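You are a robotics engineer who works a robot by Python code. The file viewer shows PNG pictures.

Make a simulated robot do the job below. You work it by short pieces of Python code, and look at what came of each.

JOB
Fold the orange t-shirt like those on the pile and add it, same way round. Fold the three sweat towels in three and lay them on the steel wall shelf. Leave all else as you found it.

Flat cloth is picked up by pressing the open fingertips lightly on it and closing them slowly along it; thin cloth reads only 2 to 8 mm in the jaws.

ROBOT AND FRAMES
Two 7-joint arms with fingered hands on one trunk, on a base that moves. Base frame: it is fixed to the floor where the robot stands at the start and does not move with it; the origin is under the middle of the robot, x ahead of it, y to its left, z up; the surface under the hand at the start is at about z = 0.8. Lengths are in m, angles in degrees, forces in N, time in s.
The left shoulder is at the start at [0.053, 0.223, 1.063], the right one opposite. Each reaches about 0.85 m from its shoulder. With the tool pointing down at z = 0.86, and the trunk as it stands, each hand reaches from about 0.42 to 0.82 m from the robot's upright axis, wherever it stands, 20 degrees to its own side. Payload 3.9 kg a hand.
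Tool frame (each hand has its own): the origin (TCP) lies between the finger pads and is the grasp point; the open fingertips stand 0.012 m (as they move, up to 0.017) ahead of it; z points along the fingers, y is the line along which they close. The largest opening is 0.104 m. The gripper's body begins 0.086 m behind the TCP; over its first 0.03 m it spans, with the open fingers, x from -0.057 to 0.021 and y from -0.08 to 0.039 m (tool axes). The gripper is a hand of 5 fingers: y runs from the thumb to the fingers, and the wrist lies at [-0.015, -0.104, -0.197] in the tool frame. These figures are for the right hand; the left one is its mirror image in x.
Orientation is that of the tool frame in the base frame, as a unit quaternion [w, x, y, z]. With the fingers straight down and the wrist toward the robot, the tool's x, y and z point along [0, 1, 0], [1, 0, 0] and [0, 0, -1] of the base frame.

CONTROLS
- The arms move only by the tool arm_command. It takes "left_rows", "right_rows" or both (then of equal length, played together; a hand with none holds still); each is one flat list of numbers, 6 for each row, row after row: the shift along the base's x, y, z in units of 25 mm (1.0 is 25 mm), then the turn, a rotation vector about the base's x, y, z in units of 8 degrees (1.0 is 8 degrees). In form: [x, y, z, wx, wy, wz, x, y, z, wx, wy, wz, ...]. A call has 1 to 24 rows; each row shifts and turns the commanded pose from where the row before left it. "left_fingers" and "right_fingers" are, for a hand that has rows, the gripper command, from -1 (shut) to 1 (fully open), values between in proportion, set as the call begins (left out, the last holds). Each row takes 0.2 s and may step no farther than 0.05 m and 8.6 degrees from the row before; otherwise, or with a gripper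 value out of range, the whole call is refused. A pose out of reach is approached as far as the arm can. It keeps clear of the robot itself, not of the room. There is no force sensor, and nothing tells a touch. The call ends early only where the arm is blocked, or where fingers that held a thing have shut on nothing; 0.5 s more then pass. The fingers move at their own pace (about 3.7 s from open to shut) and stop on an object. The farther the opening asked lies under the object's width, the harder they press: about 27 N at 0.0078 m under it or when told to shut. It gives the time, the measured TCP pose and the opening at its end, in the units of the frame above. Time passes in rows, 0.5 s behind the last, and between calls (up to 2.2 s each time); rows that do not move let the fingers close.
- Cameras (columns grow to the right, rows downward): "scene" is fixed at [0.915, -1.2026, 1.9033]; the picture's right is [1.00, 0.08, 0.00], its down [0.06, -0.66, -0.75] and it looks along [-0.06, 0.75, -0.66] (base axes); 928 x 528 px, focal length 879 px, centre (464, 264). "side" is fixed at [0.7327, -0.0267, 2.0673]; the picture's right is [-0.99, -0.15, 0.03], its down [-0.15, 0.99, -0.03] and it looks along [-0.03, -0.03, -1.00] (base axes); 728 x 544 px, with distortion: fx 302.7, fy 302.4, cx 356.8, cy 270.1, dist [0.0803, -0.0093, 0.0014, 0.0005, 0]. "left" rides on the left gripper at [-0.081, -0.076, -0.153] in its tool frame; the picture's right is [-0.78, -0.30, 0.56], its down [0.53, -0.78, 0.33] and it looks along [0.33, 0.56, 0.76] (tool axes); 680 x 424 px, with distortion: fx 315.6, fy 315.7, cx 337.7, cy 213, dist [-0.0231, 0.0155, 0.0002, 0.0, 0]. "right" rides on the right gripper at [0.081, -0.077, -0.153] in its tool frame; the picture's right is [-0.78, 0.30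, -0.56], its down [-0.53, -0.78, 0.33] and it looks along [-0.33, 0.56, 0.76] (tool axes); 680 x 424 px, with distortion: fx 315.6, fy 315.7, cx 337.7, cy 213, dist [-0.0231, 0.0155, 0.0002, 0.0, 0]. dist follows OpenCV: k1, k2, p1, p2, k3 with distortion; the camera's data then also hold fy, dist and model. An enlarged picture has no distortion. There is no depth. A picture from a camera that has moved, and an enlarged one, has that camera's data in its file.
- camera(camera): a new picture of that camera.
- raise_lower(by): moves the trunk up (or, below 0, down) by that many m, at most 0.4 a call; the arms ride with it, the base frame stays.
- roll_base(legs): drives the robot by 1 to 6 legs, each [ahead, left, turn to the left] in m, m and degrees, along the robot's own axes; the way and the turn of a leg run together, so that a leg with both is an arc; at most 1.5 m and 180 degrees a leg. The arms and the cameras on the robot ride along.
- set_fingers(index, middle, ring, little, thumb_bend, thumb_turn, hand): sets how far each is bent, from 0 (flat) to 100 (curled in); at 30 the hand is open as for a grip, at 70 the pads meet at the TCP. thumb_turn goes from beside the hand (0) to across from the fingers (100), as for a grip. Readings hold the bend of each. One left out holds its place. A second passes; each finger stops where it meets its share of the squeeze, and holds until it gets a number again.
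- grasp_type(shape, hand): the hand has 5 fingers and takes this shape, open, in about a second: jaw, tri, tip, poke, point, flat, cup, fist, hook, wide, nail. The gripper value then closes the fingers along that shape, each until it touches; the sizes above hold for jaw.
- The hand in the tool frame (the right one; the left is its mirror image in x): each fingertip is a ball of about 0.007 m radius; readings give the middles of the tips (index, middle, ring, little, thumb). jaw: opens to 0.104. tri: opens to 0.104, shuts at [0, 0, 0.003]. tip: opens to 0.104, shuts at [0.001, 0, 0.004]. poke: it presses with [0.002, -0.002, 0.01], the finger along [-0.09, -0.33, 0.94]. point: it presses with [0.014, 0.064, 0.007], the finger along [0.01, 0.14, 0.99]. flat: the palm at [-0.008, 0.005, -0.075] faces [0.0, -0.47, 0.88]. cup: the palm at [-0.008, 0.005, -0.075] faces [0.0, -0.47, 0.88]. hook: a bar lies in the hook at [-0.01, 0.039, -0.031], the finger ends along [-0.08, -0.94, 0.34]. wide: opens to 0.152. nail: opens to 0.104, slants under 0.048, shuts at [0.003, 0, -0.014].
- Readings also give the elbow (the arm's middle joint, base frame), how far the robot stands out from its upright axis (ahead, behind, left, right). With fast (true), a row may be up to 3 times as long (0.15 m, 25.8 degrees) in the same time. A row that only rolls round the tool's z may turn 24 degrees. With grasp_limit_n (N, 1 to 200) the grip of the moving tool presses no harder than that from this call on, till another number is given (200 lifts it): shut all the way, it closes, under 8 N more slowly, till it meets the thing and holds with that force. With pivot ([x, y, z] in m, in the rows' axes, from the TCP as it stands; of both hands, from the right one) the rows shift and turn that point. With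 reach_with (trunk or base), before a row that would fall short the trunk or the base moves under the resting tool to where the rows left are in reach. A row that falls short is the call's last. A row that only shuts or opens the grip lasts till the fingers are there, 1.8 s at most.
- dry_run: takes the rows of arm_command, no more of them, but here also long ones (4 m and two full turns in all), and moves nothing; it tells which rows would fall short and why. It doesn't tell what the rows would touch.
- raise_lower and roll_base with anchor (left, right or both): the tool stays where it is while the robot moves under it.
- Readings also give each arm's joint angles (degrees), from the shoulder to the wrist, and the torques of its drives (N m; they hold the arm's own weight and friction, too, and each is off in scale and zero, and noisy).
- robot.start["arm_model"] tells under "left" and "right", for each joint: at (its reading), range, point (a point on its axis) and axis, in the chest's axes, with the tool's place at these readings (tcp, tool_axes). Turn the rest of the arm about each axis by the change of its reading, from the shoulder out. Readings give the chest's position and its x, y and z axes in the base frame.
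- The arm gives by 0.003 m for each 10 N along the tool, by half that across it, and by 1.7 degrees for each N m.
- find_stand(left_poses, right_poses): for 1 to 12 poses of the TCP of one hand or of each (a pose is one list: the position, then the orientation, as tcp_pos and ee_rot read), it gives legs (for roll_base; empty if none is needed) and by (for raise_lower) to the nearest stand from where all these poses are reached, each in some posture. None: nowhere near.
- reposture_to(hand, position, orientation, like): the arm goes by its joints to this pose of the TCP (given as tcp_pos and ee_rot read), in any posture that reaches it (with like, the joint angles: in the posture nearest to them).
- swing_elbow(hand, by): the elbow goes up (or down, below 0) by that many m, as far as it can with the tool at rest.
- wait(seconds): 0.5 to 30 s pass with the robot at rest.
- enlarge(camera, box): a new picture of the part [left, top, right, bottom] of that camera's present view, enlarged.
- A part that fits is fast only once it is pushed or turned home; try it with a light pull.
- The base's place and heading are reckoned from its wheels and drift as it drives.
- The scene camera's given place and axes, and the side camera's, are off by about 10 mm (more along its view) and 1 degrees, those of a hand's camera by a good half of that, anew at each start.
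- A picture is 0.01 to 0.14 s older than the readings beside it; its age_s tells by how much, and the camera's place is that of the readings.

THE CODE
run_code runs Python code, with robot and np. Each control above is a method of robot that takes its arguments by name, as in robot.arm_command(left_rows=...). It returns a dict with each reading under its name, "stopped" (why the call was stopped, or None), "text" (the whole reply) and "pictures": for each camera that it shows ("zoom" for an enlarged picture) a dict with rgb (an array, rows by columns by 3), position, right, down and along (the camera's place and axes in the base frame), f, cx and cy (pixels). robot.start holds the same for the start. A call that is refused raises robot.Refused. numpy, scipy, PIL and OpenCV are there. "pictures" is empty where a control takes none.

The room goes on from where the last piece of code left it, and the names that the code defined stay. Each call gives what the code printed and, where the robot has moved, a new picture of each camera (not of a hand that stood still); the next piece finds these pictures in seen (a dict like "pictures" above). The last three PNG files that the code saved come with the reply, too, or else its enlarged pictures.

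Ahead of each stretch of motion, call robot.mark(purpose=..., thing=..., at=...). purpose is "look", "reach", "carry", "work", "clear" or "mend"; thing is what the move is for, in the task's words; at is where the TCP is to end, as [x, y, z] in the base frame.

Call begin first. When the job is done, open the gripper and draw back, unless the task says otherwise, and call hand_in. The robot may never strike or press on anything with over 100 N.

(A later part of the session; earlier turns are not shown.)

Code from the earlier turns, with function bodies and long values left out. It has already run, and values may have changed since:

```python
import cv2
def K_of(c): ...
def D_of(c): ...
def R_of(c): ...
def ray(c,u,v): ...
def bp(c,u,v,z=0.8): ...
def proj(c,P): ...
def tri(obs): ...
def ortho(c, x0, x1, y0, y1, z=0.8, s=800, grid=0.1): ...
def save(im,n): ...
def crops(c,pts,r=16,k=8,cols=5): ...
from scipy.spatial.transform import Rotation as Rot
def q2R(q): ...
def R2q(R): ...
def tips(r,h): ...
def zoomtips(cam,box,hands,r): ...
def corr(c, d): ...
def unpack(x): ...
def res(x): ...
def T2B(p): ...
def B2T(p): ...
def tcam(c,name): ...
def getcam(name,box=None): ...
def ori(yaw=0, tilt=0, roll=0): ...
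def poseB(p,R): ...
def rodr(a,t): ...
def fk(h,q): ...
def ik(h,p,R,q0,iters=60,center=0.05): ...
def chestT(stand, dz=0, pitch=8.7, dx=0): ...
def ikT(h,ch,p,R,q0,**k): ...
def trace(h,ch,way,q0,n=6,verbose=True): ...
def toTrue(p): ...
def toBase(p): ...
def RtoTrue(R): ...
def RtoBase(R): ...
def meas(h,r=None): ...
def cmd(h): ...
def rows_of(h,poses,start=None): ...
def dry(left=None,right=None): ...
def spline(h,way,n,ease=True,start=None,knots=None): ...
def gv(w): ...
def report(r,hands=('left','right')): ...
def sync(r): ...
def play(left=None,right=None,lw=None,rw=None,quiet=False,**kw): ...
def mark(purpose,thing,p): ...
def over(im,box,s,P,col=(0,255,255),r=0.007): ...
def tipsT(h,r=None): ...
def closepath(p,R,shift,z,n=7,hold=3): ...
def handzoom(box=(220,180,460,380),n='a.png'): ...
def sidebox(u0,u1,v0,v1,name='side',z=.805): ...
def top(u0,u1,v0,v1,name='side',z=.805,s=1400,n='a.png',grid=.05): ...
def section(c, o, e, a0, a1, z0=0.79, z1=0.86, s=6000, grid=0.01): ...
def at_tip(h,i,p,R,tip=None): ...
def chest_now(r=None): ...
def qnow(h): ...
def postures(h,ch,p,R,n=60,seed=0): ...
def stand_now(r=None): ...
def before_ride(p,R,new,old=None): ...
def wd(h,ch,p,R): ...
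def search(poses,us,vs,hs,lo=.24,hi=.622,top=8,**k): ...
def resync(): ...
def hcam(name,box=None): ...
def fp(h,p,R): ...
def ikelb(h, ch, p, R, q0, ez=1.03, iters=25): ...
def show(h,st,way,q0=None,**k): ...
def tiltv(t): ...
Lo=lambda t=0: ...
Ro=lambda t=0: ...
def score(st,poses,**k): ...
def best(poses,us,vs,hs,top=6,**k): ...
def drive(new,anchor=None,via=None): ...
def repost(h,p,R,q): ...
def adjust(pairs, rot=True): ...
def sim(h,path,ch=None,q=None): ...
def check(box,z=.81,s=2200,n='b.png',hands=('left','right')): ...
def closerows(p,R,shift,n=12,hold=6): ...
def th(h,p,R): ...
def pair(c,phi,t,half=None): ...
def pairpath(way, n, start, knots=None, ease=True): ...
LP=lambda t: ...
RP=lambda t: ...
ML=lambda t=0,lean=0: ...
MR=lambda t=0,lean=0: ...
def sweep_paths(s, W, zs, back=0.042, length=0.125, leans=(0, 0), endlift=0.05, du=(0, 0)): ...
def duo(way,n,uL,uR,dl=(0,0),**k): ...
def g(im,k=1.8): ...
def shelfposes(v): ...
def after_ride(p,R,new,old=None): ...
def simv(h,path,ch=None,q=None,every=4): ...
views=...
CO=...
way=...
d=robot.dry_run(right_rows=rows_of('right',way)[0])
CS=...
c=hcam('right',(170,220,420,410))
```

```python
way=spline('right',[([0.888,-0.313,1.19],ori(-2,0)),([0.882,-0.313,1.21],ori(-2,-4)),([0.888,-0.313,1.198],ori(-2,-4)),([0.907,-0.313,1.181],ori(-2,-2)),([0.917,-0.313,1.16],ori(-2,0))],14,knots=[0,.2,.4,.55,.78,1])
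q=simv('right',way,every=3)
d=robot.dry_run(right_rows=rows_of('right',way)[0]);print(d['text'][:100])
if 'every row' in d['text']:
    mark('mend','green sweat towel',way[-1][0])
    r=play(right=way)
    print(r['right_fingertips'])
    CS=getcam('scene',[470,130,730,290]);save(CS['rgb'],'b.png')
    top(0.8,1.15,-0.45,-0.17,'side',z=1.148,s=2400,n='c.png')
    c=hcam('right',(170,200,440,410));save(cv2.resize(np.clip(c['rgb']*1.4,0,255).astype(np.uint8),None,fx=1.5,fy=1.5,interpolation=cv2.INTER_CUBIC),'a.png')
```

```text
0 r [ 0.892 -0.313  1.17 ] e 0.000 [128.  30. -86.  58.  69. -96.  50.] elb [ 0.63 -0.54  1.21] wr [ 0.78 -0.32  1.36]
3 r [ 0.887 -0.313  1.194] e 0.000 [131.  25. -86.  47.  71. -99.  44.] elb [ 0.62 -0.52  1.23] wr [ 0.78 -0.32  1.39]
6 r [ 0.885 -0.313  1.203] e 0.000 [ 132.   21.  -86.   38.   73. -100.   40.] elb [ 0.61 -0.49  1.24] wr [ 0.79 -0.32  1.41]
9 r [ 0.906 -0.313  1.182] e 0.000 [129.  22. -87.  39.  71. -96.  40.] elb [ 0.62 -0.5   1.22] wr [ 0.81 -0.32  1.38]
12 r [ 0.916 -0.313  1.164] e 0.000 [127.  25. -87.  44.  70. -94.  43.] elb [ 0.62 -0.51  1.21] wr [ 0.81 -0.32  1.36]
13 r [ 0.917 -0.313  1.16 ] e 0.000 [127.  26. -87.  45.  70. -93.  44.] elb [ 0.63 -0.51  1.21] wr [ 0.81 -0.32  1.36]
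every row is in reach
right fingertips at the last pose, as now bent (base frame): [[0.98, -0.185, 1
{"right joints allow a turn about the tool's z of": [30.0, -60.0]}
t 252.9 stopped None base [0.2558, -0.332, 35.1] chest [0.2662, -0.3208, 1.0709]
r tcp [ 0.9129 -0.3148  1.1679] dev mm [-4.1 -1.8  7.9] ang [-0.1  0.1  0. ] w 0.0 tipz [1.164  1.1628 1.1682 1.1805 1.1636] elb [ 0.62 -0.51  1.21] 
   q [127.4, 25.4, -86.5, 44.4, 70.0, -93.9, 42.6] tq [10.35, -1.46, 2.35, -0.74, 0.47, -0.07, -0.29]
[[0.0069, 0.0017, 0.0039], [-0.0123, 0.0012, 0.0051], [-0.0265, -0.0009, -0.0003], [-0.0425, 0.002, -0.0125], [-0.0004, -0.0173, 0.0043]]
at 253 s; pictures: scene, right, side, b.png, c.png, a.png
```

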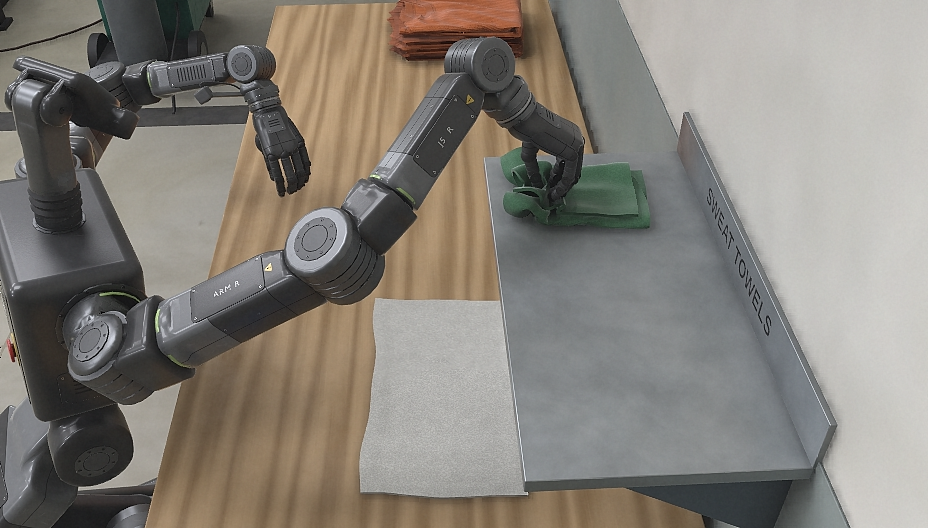

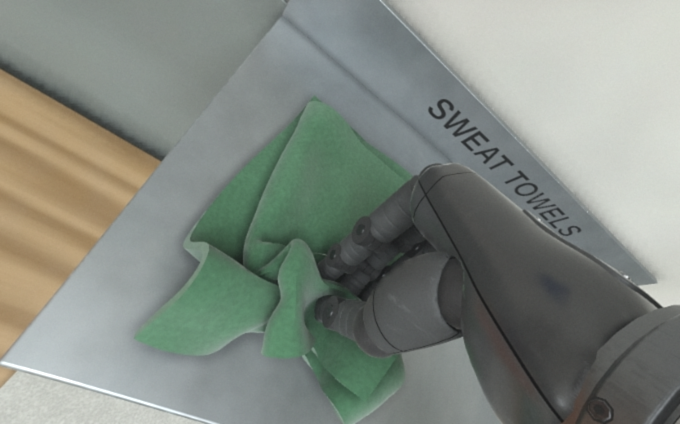

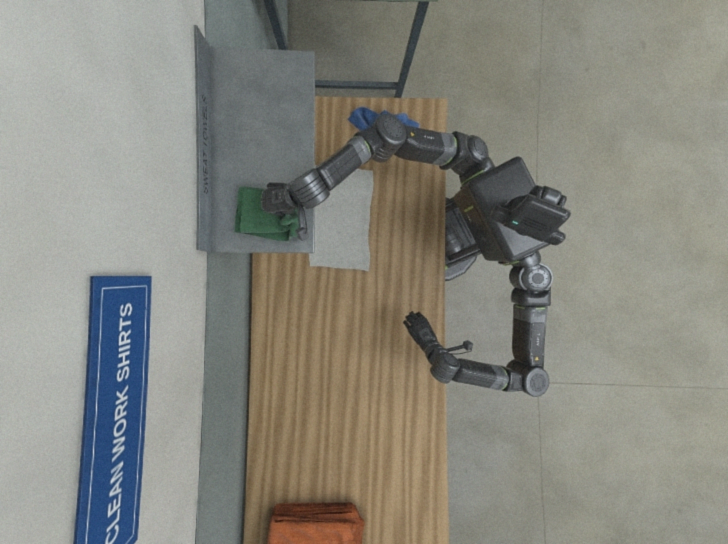

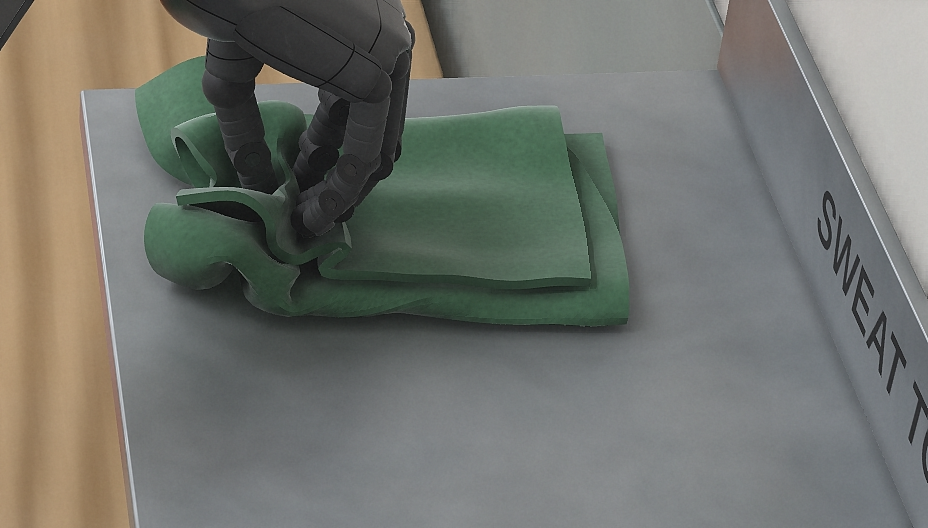

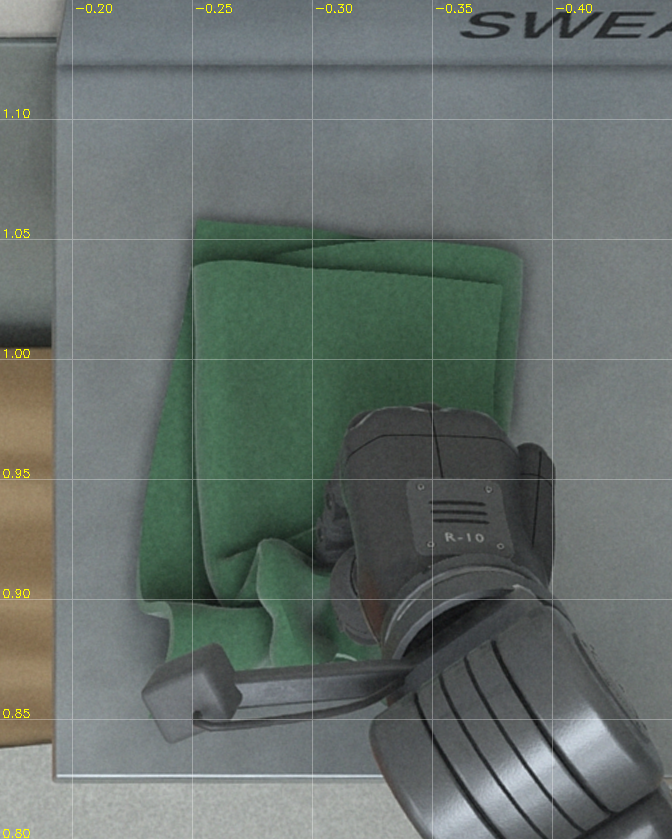

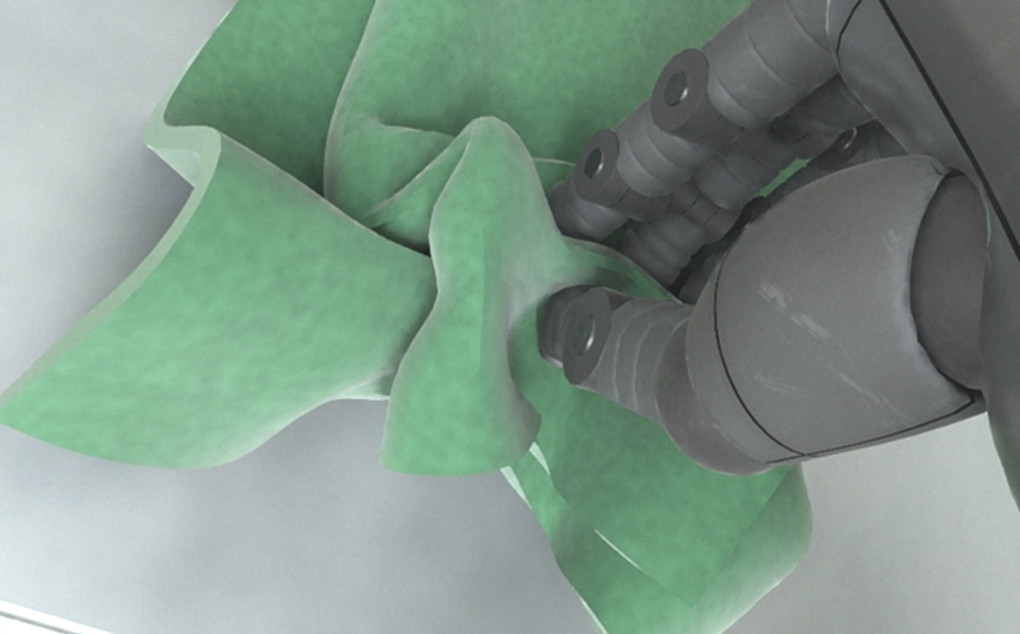

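```python
way=spline('right',[([0.905,-0.314,1.215],ori(-1,12)),([0.955,-0.316,1.285],ori(1,40)),([1.01,-0.322,1.355],ori(3,64)),([1.078,-0.33,1.362],ori(3,72))],17)
q=simv('right',way,every=4)
print(wd('right',chest_now(),*way[-1]))
d=robot.dry_run(right_rows=rows_of('right',way)[0]);print(d['text'][:300])
if 'every row' in d['text']:
    mark('mend','green sweat towel',way[-1][0])
    r=play(right=way)
    print(r['right_fingertips'])
    CS,CO=views(meas('right')[0],ws=(150,40,210))
```

```text
0 r [ 0.913 -0.313  1.171] e 0.000 [127.  26. -87.  47.  69. -93.  44.] elb [ 0.62 -0.52  1.21] wr [ 0.8  -0.32  1.36]
4 r [ 0.908 -0.314  1.23 ] e 0.000 [132.  30. -88.  60.  61. -89.  50.] elb [ 0.61 -0.55  1.23] wr [ 0.75 -0.33  1.39]
8 r [ 0.959 -0.316  1.29 ] e 0.000 [132.  34. -91.  66.  43. -72.  56.] elb [ 0.62 -0.56  1.22] wr [ 0.75 -0.34  1.37]
12 r [ 1.008 -0.322  1.354] e 0.000 [129.  34. -91.  60.  22. -53.  65.] elb [ 0.62 -0.56  1.21] wr [ 0.79 -0.35  1.35]
16 r [ 1.078 -0.33   1.362] e 0.000 [124.  25. -90.  35.   8. -33.  73.] elb [ 0.63 -0.51  1.19] wr [ 0.86 -0.36  1.32]
0.6130734575030322
every row is in reach
right fingertips at the last pose, as now bent (base frame): [[1.143, -0.178, 1.363], [1.148, -0.197, 1.362], [1.145, -0.213, 1.361], [1.138, -0.23, 1.368], [1.139, -0.187, 1.345]]
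{"right joints allow a turn about the tool's z of": [30.0, -20.0]}
t 257.2 stopped None base [0.2558, -0.3319, 35.1] chest [0.269, -0.3197, 1.0705]
r tcp [ 1.0771 -0.3309  1.3615] dev mm [-0.9 -0.9 -0.5] ang [ 0.2 -0.2 -0. ] w 0.0 tipz [1.3648 1.3624 1.3607 1.3671 1.3467] elb [ 0.63 -0.52  1.2 ] 
   q [124.4, 27.1, -91.2, 38.1, 8.1, -34.0, 74.3] tq [19.73, -1.7, 5.33, -0.92, -0.82, 0.37, -0.24]
[[0.0082, 0.0049, 0.0046], [-0.0116, 0.0025, 0.0048], [-0.0265, -0.0009, -0.0003], [-0.0425, 0.002, -0.0125], [-0.0006, -0.0147, 0.0027]]
at 258 s; pictures: scene, right, side, b.png, c.png
```

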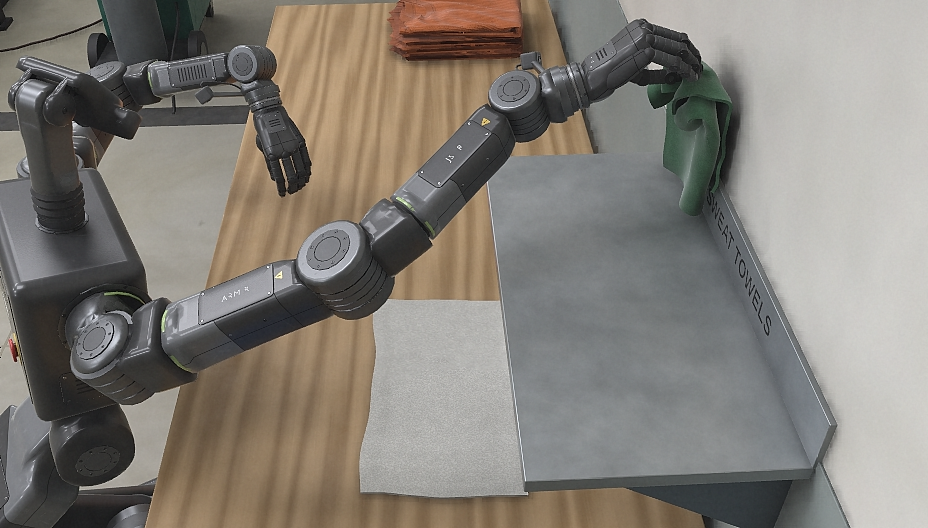

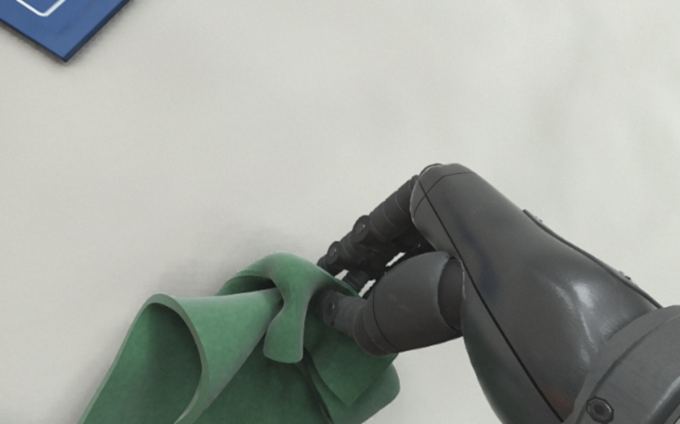

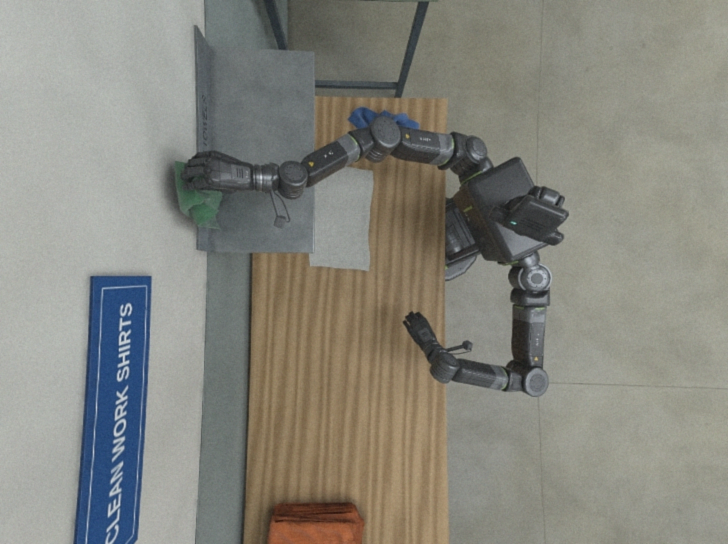

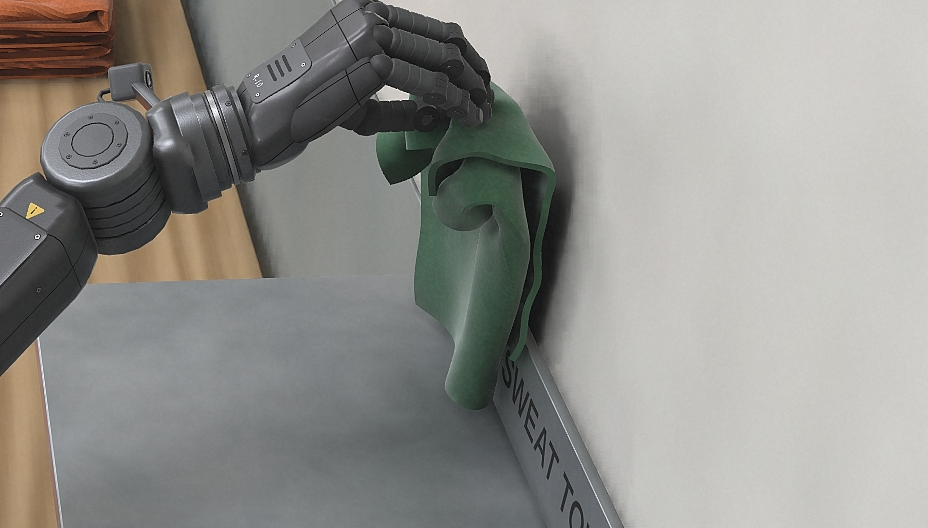

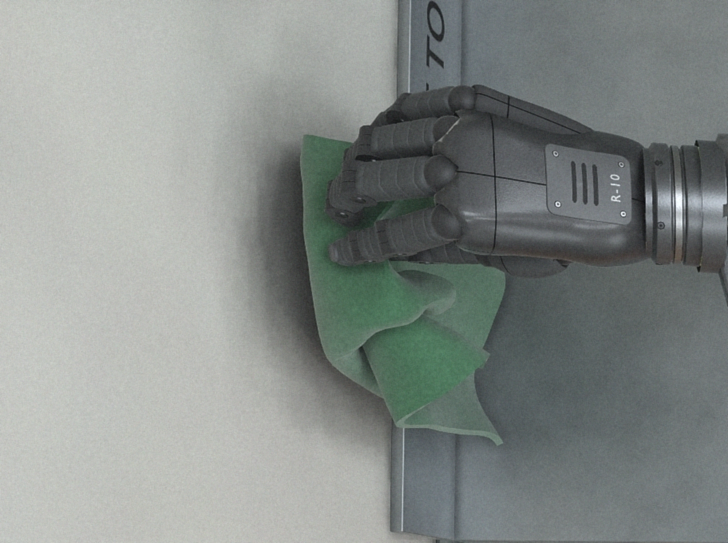

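```python
print(tri([(CS,415,303),(CO,500,443)]),tri([(CS,389,184),(CO,489,355)]))
for z in(1.14,1.15,1.16): print(bp(CS,472,409,z),bp(CS,445,390,z+0.01),bp(CS,512,362,z+0.02),bp(CO,505,275,z))
```

```text
(array([ 1.09384562, -0.25561878,  1.15195072]), [0.0011124487520010552, 0.0011124487520009698]) (array([ 1.05214929, -0.28829131,  1.26906571]), [0.0005014651318593442, 0.0005014651318594998])
[ 1.11036473 -0.36342496  1.14      ] [ 1.09264501 -0.35470212  1.15      ] [ 1.14020856 -0.33936519  1.16      ] [ 1.09584673 -0.3672943   1.14      ]
[ 1.10540087 -0.37621922  1.15      ] [ 1.08785237 -0.36778519  1.16      ] [ 1.13470359 -0.35283492  1.17      ] [ 1.09178096 -0.36467076  1.15      ]
[ 1.100437   -0.38901347  1.16      ] [ 1.08305972 -0.38086827  1.17      ] [ 1.12919863 -0.36630465  1.18      ] [ 1.08771519 -0.36204722  1.16      ]
at 258 s; pictures: none, as the robot has not moved
```

```python
def layway(v,far,yaw0=3,yaw1=-2,dz=0):
    W=[(-.020,1.347+dz,71),(-.052,1.336+dz,62),(-.095,1.305+dz,46),(-.133,1.268+dz*.7,29),(-.156,1.232,17),(-.148,1.205,12),(-.146,1.183,8),(-.168,1.173,4),(-.188,1.163,1)]
    return [([far+du,v,z],ori(yaw0+(yaw1-yaw0)*min(1,i/5),t)) for i,(du,z,t) in enumerate(W)]
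way=spline('right',layway(-0.33,1.10),24,knots=[0,.05,.15,.29,.43,.56,.66,.76,.88,1])
q=simv('right',way,every=3)
d=robot.dry_run(right_rows=rows_of('right',way)[0]);print(d['text'][:300])
def shelfpics(v0=-0.47,v1=-0.17,box=[470,130,730,290]):
    CS=getcam('scene',box);save(CS['rgb'],'b.png')
    top(0.8,1.15,v0,v1,'side',z=1.148,s=2400,n='c.png')
    c=hcam('right',(130,130,470,424));save(cv2.resize(np.clip(c['rgb']*1.3,0,255).astype(np.uint8),None,fx=1.5,fy=1.5,interpolation=cv2.INTER_CUBIC),'a.png')
if 'every row' in d['text']:
    mark('carry','green sweat towel',way[-1][0])
    r=play(right=way)
    print(r['right_fingertips'])
    shelfpics()
```

```text
0 r [ 1.08  -0.33   1.355] e 0.000 [124.  27. -91.  38.   7. -34.  75.] elb [ 0.63 -0.52  1.19] wr [ 0.86 -0.36  1.32]
3 r [ 1.063 -0.33   1.34 ] e 0.000 [125.  30. -90.  46.  16. -42.  67.] elb [ 0.63 -0.53  1.19] wr [ 0.84 -0.35  1.32]
6 r [ 1.02  -0.33   1.318] e 0.000 [128.  32. -88.  54.  33. -58.  54.] elb [ 0.63 -0.55  1.21] wr [ 0.8  -0.35  1.36]
9 r [ 0.976 -0.33   1.279] e 0.000 [130.  30. -84.  54.  47. -75.  46.] elb [ 0.62 -0.54  1.22] wr [ 0.78 -0.35  1.39]
12 r [ 0.944 -0.33   1.233] e 0.000 [129.  28. -82.  51.  56. -87.  43.] elb [ 0.62 -0.53  1.22] wr [ 0.79 -0.34  1.39]
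15 r [ 0.953 -0.33   1.192] e 0.000 [126.  26. -81.  43.  59. -88.  40.] elb [ 0.63 -0.51  1.21] wr [ 0.82 -0.34  1.37]
18 r [ 0.939 -0.33   1.175] e 0.000 [125.  27. -81.  45.  62. -92.  41.] elb [ 0.63 -0.52  1.2 ] wr [ 0.82 -0.34  1.36]
21 r [ 0.92  -0.33   1.167] e 0.000 [125.  29. -80.  50.  64. -95.  43.] elb [ 0.63 -0.53  1.2 ] wr [ 0.81 -0.34  1.36]
23 r [ 0.912 -0.33   1.163] e 0.000 [125.  29. -80.  52.  65. -96.  44.] elb [ 0.63 -0.53  1.2 ] wr [ 0.8  -0.34  1.36]
every row is in reach
right fingertips at the last pose, as now bent (base frame): [[0.98, -0.201, 1.158], [0.98, -0.221, 1.158], [0.978, -0.236, 1.163], [0.982, -0.252, 1.175], [0.961, -0.211, 1.16]]
{"right joints allow a turn about the tool's z of": [40.0, -70.0]}
t 263.8 stopped None base [0.2558, -0.3319, 35.1] chest [0.2682, -0.3198, 1.0707]
r tcp [ 0.9101 -0.3308  1.1662] dev mm [-1.9 -0.8  3.2] ang [-0.1 -0.3  0. ] w 0.0 tipz [1.1615 1.1614 1.1665 1.1788 1.1619] elb [ 0.63 -0.54  1.21] 
   q [127.7, 30.3, -86.4, 52.1, 69.4, -94.4, 45.1] tq [15.42, -1.15, 4.85, -1.15, -0.04, -0.11, -0.26]
[[0.0064, 0.0021, 0.0047], [-0.0118, 0.0016, 0.0049], [-0.0265, -0.0009, -0.0003], [-0.0425, 0.002, -0.0125], [-0.001, -0.0155, 0.004]]
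at 264 s; pictures: scene, right, side, b.png, c.png, a.png
```

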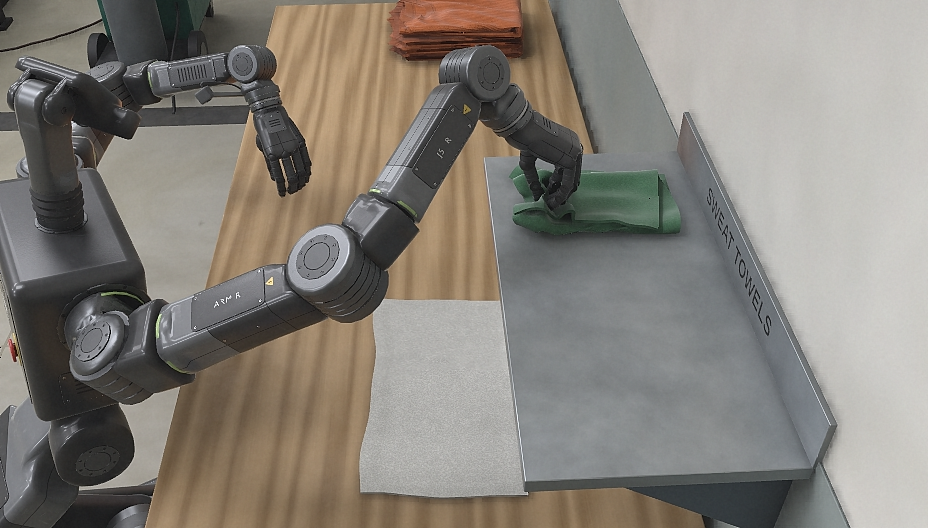

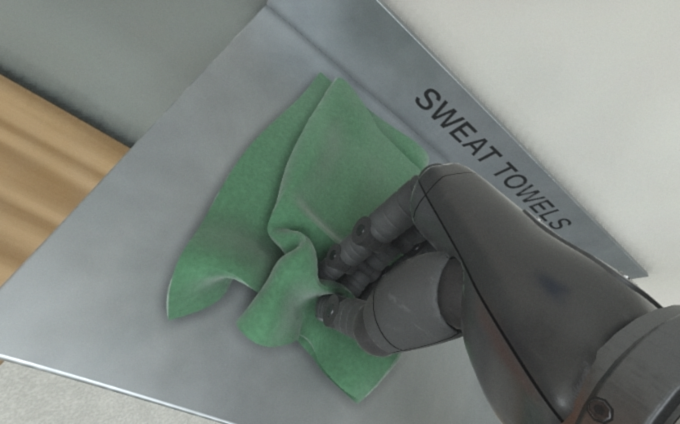

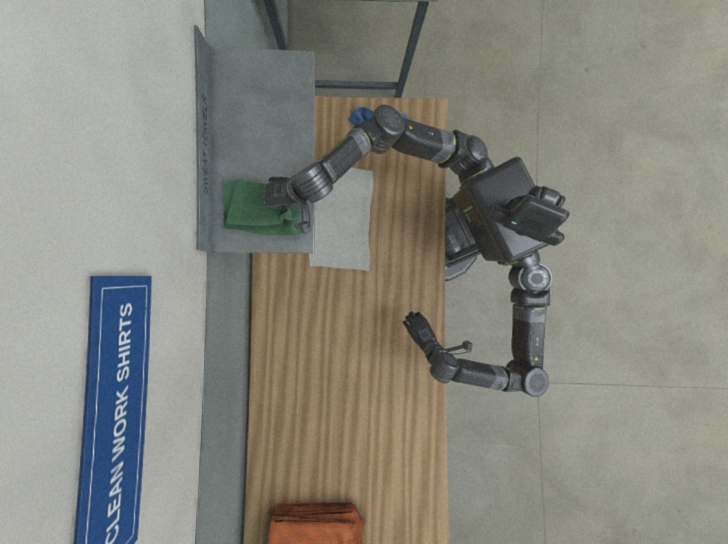

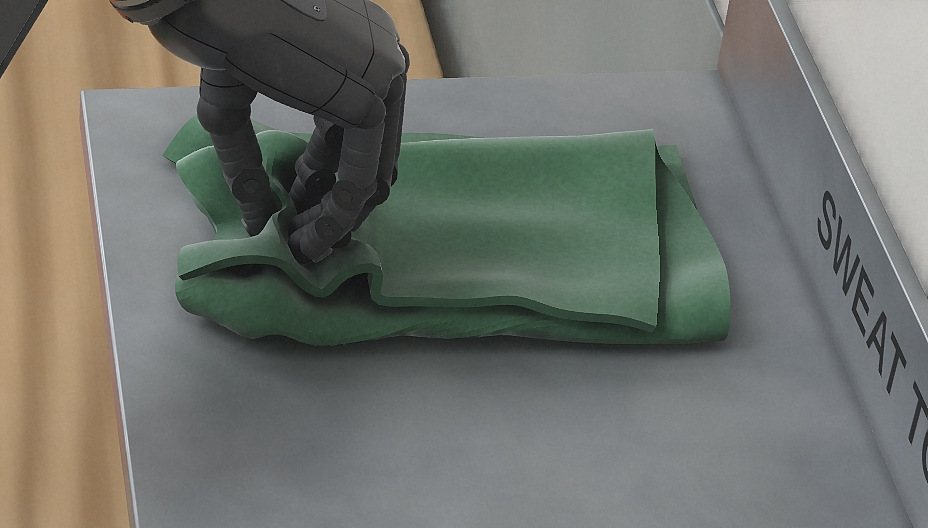

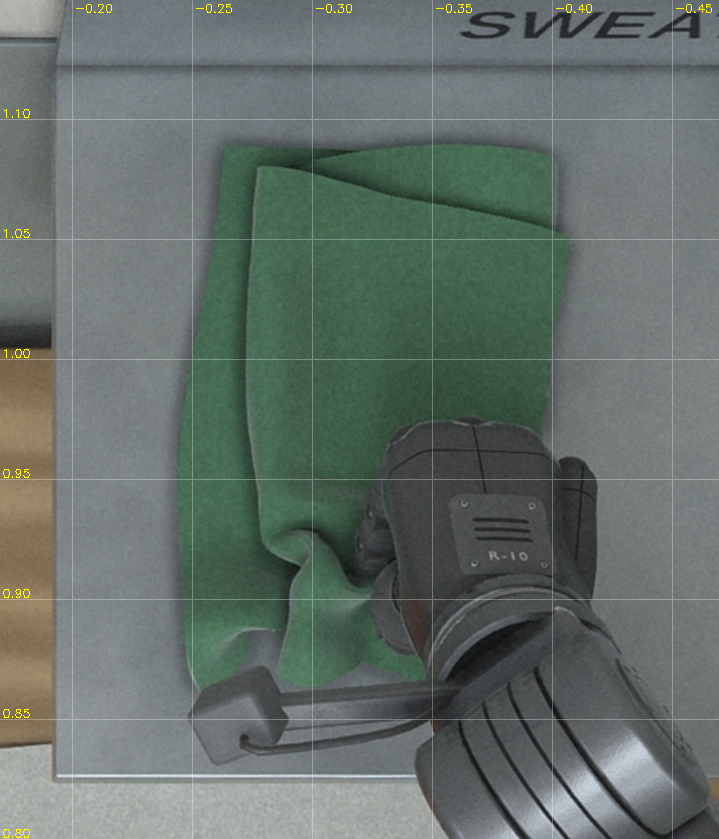

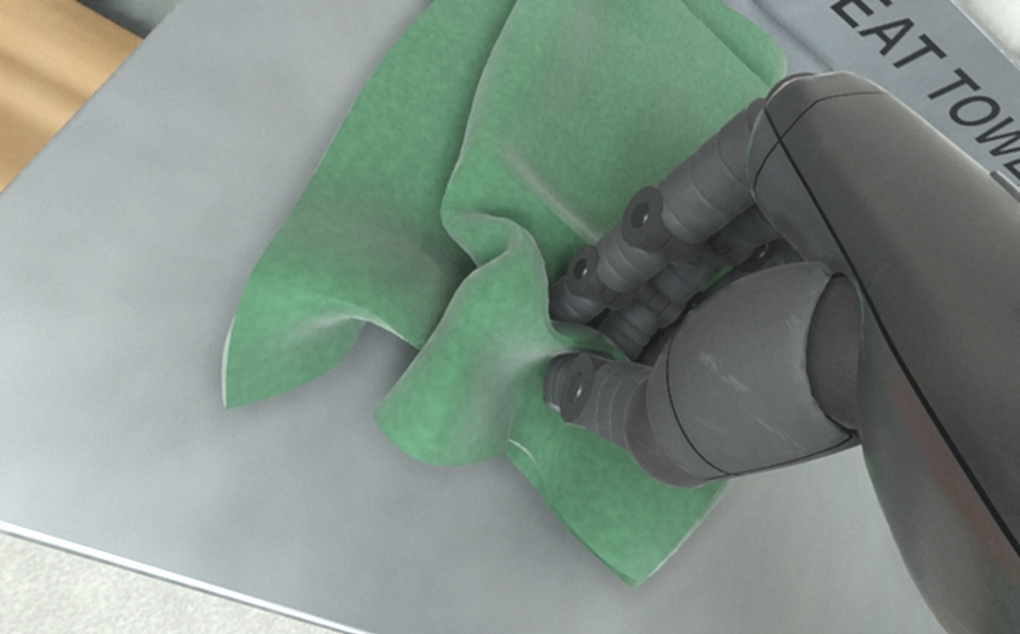

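```python
way=spline('right',[([0.885,-0.33,1.1595],ori(-2,6))],6,ease=False)+spline('right',[([0.884,-0.33,1.18],ori(-2,8)),([0.865,-0.335,1.235],ori(0,22))],6,start=(np.array([0.885,-0.33,1.1595]),ori(-2,6)))
way=way[:6]+[way[5]]+way[6:]
mark('clear','green sweat towel',way[-1][0])
r=play(right=way,rw=0.036)
shelfpics()
```

```text
{"right joints allow a turn about the tool's z of": [80.0, -100.0]}
t 266.9 stopped None base [0.2558, -0.3319, 35.1] chest [0.2686, -0.32, 1.0698]
r tcp [ 0.863  -0.3359  1.235 ] dev mm [-2.  -0.9  0. ] ang [-0.   0.1 -0.1] w 0.0351 tipz [1.2403 1.2403 1.2458 1.2565 1.2224] elb [ 0.61 -0.6   1.22] 
   q [134.8, 39.5, -86.6, 79.9, 59.4, -94.0, 57.5] tq [14.68, -3.13, 6.45, -2.46, -0.85, 0.63, -0.28]
at 267 s; pictures: scene, right, side, b.png, c.png, a.png
```

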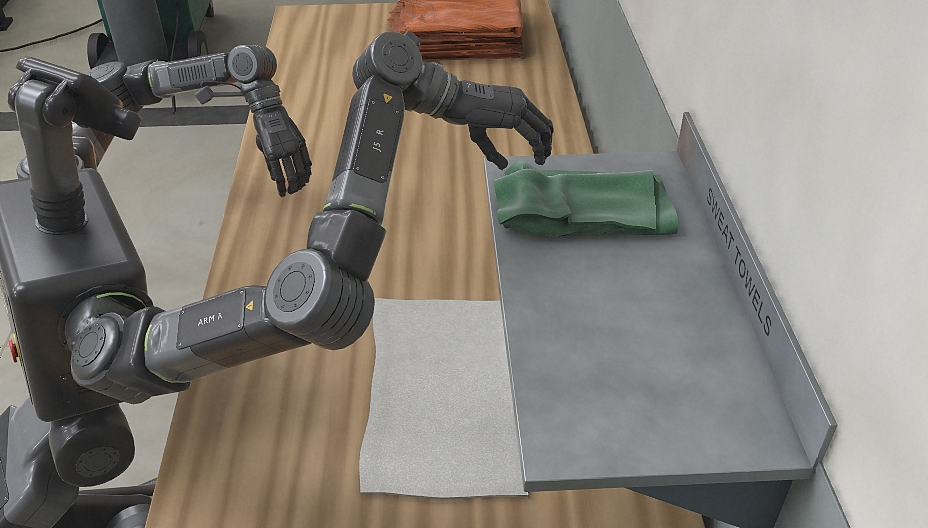

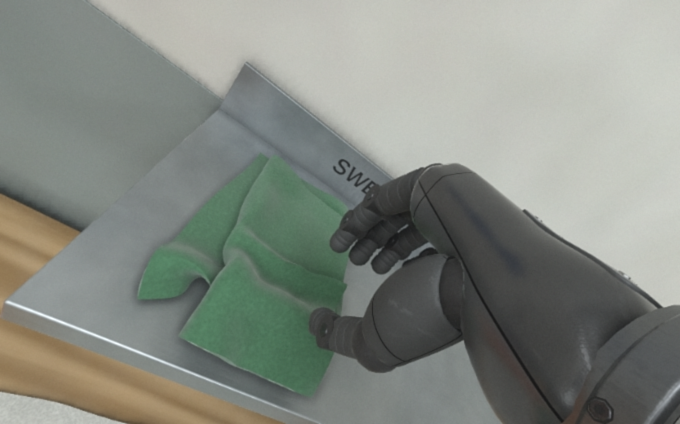

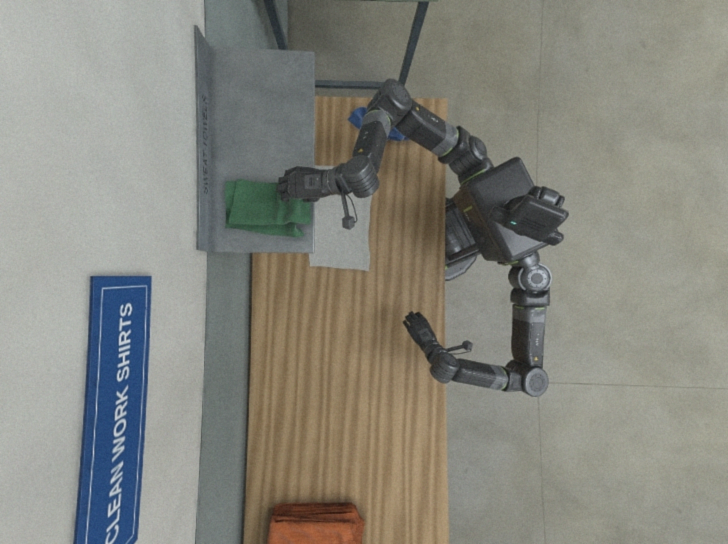

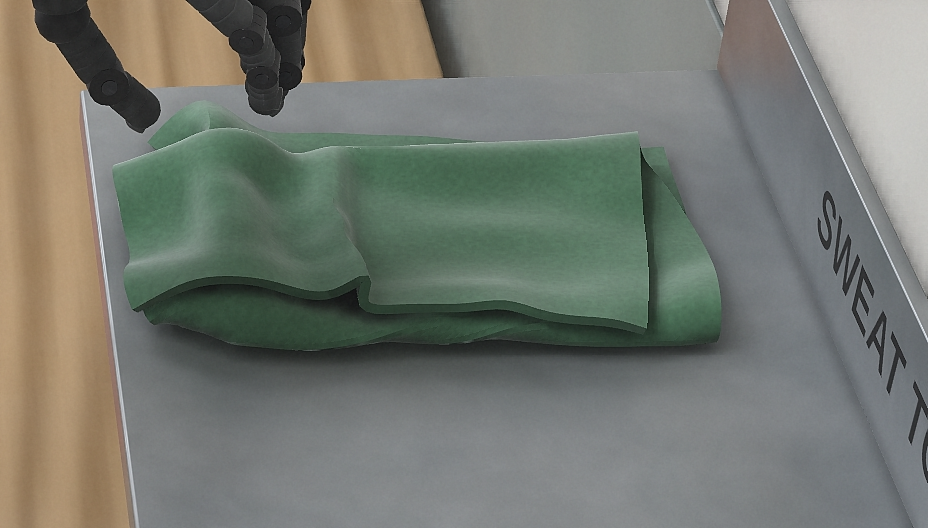

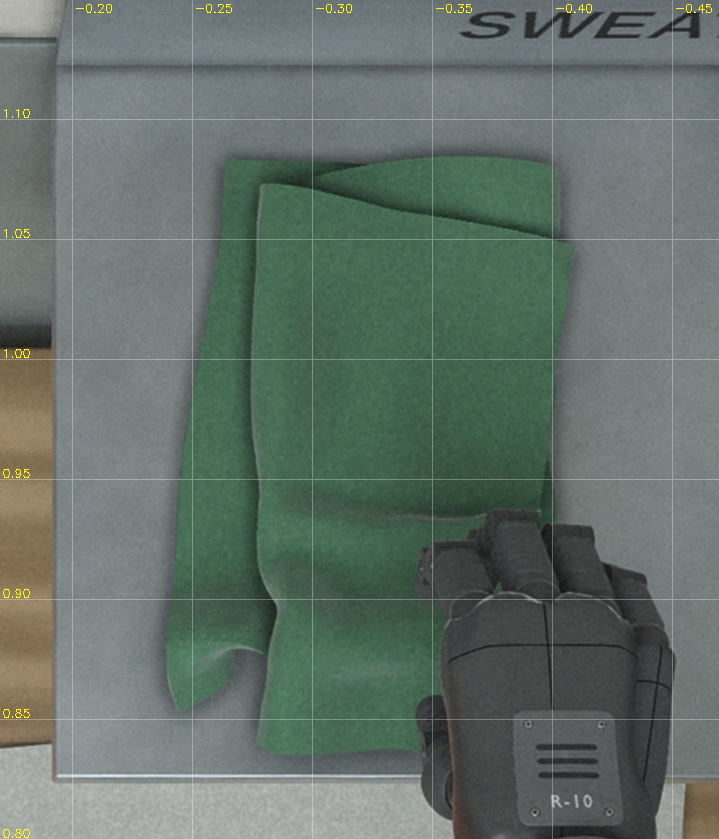

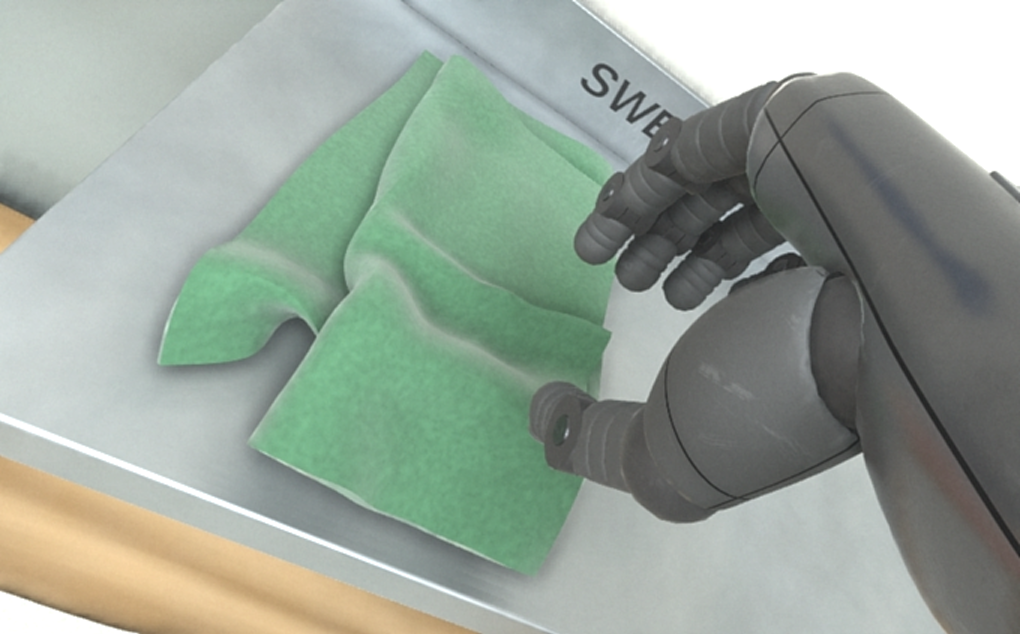

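```python
SH=(np.array([0.827,-0.793,1.118]),np.array([1.135,-0.195,1.138]))
def boxd(p,b=SH): return np.linalg.norm(np.maximum(0,np.maximum(b[0]-p,p-b[1])))
def spheres(h,p,R,Ps):
    m=1 if h=='right' else -1
    S=[(Ps[5],.052),(Ps[3],.06)]+[(Ps[3]+(Ps[5]-Ps[3])*t,.046) for t in(.25,.5,.75)]
    for o,r in[((-.015,-.06,-.15),.042),((-.017,-.02,-.10),.05),((-.017,.03,-.055),.045),((-.015,0,-.01),.03),((0,-.04,-.05),.022),((.081,-.077,-.153),.03)]:
        S.append((np.array(p)+R.apply([o[0]*m,o[1],o[2]]),r))
    return S
def simc(paths,qs=None,every=4,ch=None):
    ch=ch or chest_now();qs=dict(qs or {h:qnow(h) for h in paths});n=max(len(v) for v in paths.values());mn=[9,9]
    for i in range(n):
        S={};out=[]
        for h,pa in paths.items():
            p,R=pa[min(i,len(pa)-1)];qs[h],e,Ps=ikT(h,ch,p,R,qs[h],iters=30,center=0.02);S[h]=spheres(h,p,R,Ps)
            c=min(boxd(a)-r for a,r in S[h]);mn[0]=min(mn[0],c)
            out.append('%s %s e%.3f q%s elbz %.2f sh %.3f'%(h[0],np.round(p,2),e,np.degrees(qs[h]).round(0).astype(int),Ps[3][2],c))
        hh=min(np.linalg.norm(a-b)-r-s for a,r in S['left'] for b,s in S['right']) if len(S)==2 else 9;mn[1]=min(mn[1],hh)
        if i%every==0 or i==n-1: print(i,' | '.join(out),'hh %.3f'%hh)
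    print('min shelf %.3f, hands %.3f'%tuple(mn));return qs
top(0.58,0.92,-0.62,-0.1,'side',z=0.802,s=2400,n='a.png')
pL=np.array([0.668,-0.430,0.8115]);pR=np.array([0.815,-0.439,0.8115]);YG=Rot.from_euler('z',-3,degrees=True)
Rp=spline('right',[([0.765,-0.37,1.215],ori(18,25)),([0.735,-0.44,1.06],MR(8,24)*Rot.from_euler('z',25,degrees=True)),([0.765,-0.45,0.91],YG*MR(3,18)),(pR+[0,0,0.03],YG*MR(0,4))],24)
Lp=spline('left',[([0.55,-0.12,0.92],ori(-70)),([0.62,-0.30,0.885],ori(-86)),(pL+[0,0,0.03],YG*ML(0,0))],24,knots=[0,.5,.8,1])
qs=simc({'left':Lp,'right':Rp},every=2)
d=dry(Lp,Rp)
```

```text
0 l [0.46 0.05 0.93] e0.000 q[ 90  64 -68 106 118 -80 -49] elbz 1.05 sh 0.380 | r [ 0.85 -0.34  1.23] e0.000 q[135  41 -86  84  60 -94  58] elbz 1.22 sh 0.076 hh 0.442
2 l [0.47 0.04 0.93] e0.000 q[ 90  62 -68 106 117 -79 -47] elbz 1.05 sh 0.367 | r [ 0.81 -0.35  1.23] e0.000 q[136  47 -83  94  63 -95  58] elbz 1.21 sh 0.073 hh 0.423
4 l [0.48 0.02 0.93] e0.000 q[ 91  59 -69 106 116 -78 -44] elbz 1.05 sh 0.347 | r [ 0.78 -0.36  1.22] e0.000 q[136  54 -80 105  67 -94  57] elbz 1.19 sh 0.076 hh 0.404
6 l [ 0.5  -0.01  0.93] e0.000 q[ 91  54 -69 107 114 -77 -40] elbz 1.05 sh 0.322 | r [ 0.76 -0.38  1.21] e0.000 q[135  62 -78 112  72 -88  51] elbz 1.17 sh 0.072 hh 0.390
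8 l [ 0.52 -0.05  0.93] e0.000 q[ 92  48 -71 107 111 -75 -36] elbz 1.04 sh 0.292 | r [ 0.75 -0.4   1.17] e0.000 q[131  71 -76 117  77 -79  38] elbz 1.13 sh 0.058 hh 0.365
10 l [ 0.54 -0.1   0.92] e0.000 q[ 93  41 -72 106 109 -73 -32] elbz 1.04 sh 0.262 | r [ 0.74 -0.42  1.12] e0.000 q[126  81 -76 122  84 -70  20] elbz 1.10 sh 0.050 hh 0.321
12 l [ 0.56 -0.15  0.92] e0.000 q[ 93  32 -74 102 106 -71 -30] elbz 1.04 sh 0.234 | r [ 0.74 -0.44  1.07] e0.000 q[120  88 -79 124  91 -62   0] elbz 1.08 sh 0.043 hh 0.250
14 l [ 0.59 -0.21  0.91] e0.000 q[ 93  20 -76  95 105 -71 -32] elbz 1.04 sh 0.204 | r [ 0.74 -0.44  1.01] e0.000 q[115  90 -83 122  96 -56 -18] elbz 1.07 sh 0.052 hh 0.169
16 l [ 0.61 -0.28  0.89] e0.000 q[ 92   8 -78  86 104 -71 -36] elbz 1.03 sh 0.164 | r [ 0.75 -0.45  0.95] e0.000 q[109  89 -88 118 101 -54 -33] elbz 1.07 sh 0.068 hh 0.095
18 l [ 0.63 -0.33  0.88] e0.000 q[ 92  -3 -79  75 104 -70 -41] elbz 1.03 sh 0.137 | r [ 0.77 -0.45  0.91] e0.000 q[105  85 -91 112 103 -53 -42] elbz 1.07 sh 0.063 hh 0.047
20 l [ 0.65 -0.38  0.86] e0.000 q[ 91 -13 -80  63 103 -70 -46] elbz 1.02 sh 0.120 | r [ 0.79 -0.45  0.87] e0.000 q[101  80 -92 103 108 -54 -47] elbz 1.07 sh 0.037 hh 0.037
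22 l [ 0.66 -0.42  0.85] e0.000 q[ 90 -21 -80  52 104 -71 -52] elbz 1.02 sh 0.110 | r [ 0.81 -0.44  0.85] e0.000 q[ 98  74 -93  93 113 -56 -51] elbz 1.06 sh 0.026 hh 0.041
23 l [ 0.67 -0.43  0.84] e0.016 q[ 99 -21 -96  51 123 -60 -55] elbz 1.06 sh 0.114 | r [ 0.82 -0.44  0.84] e0.000 q[ 97  71 -93  88 115 -58 -52] elbz 1.06 sh 0.028 hh 0.036
min shelf 0.026, hands 0.036
left hand would fall short: row 24 (row 24: joint 2 at its end (1 is at the shoulder); short by 0.005 m and 0.0 degrees; the last pose is in reach with the trunk moved by -0.05 m; with reach_with the robot looks for a place from which the rows are in reach)
left fingertips at the last pose, as now bent (base frame): [[0.745, -0.369, 0.838], [0.762, -0.367, 0.838], [0.779, -0.367, 0.842], [0.794, -0.367, 0.854], [0.746, -0.314, 0.839]]
right fingertips at the last pose, as now bent (base frame): [[0.887, -0.307, 0.837], [0.904, -0.305, 0.839], [0.919, -0.303, 0.844], [0.934, -0.3, 0.857], [0.897, -0.357, 0.839]]
at 267 s; pictures: scene, side, a.png
```

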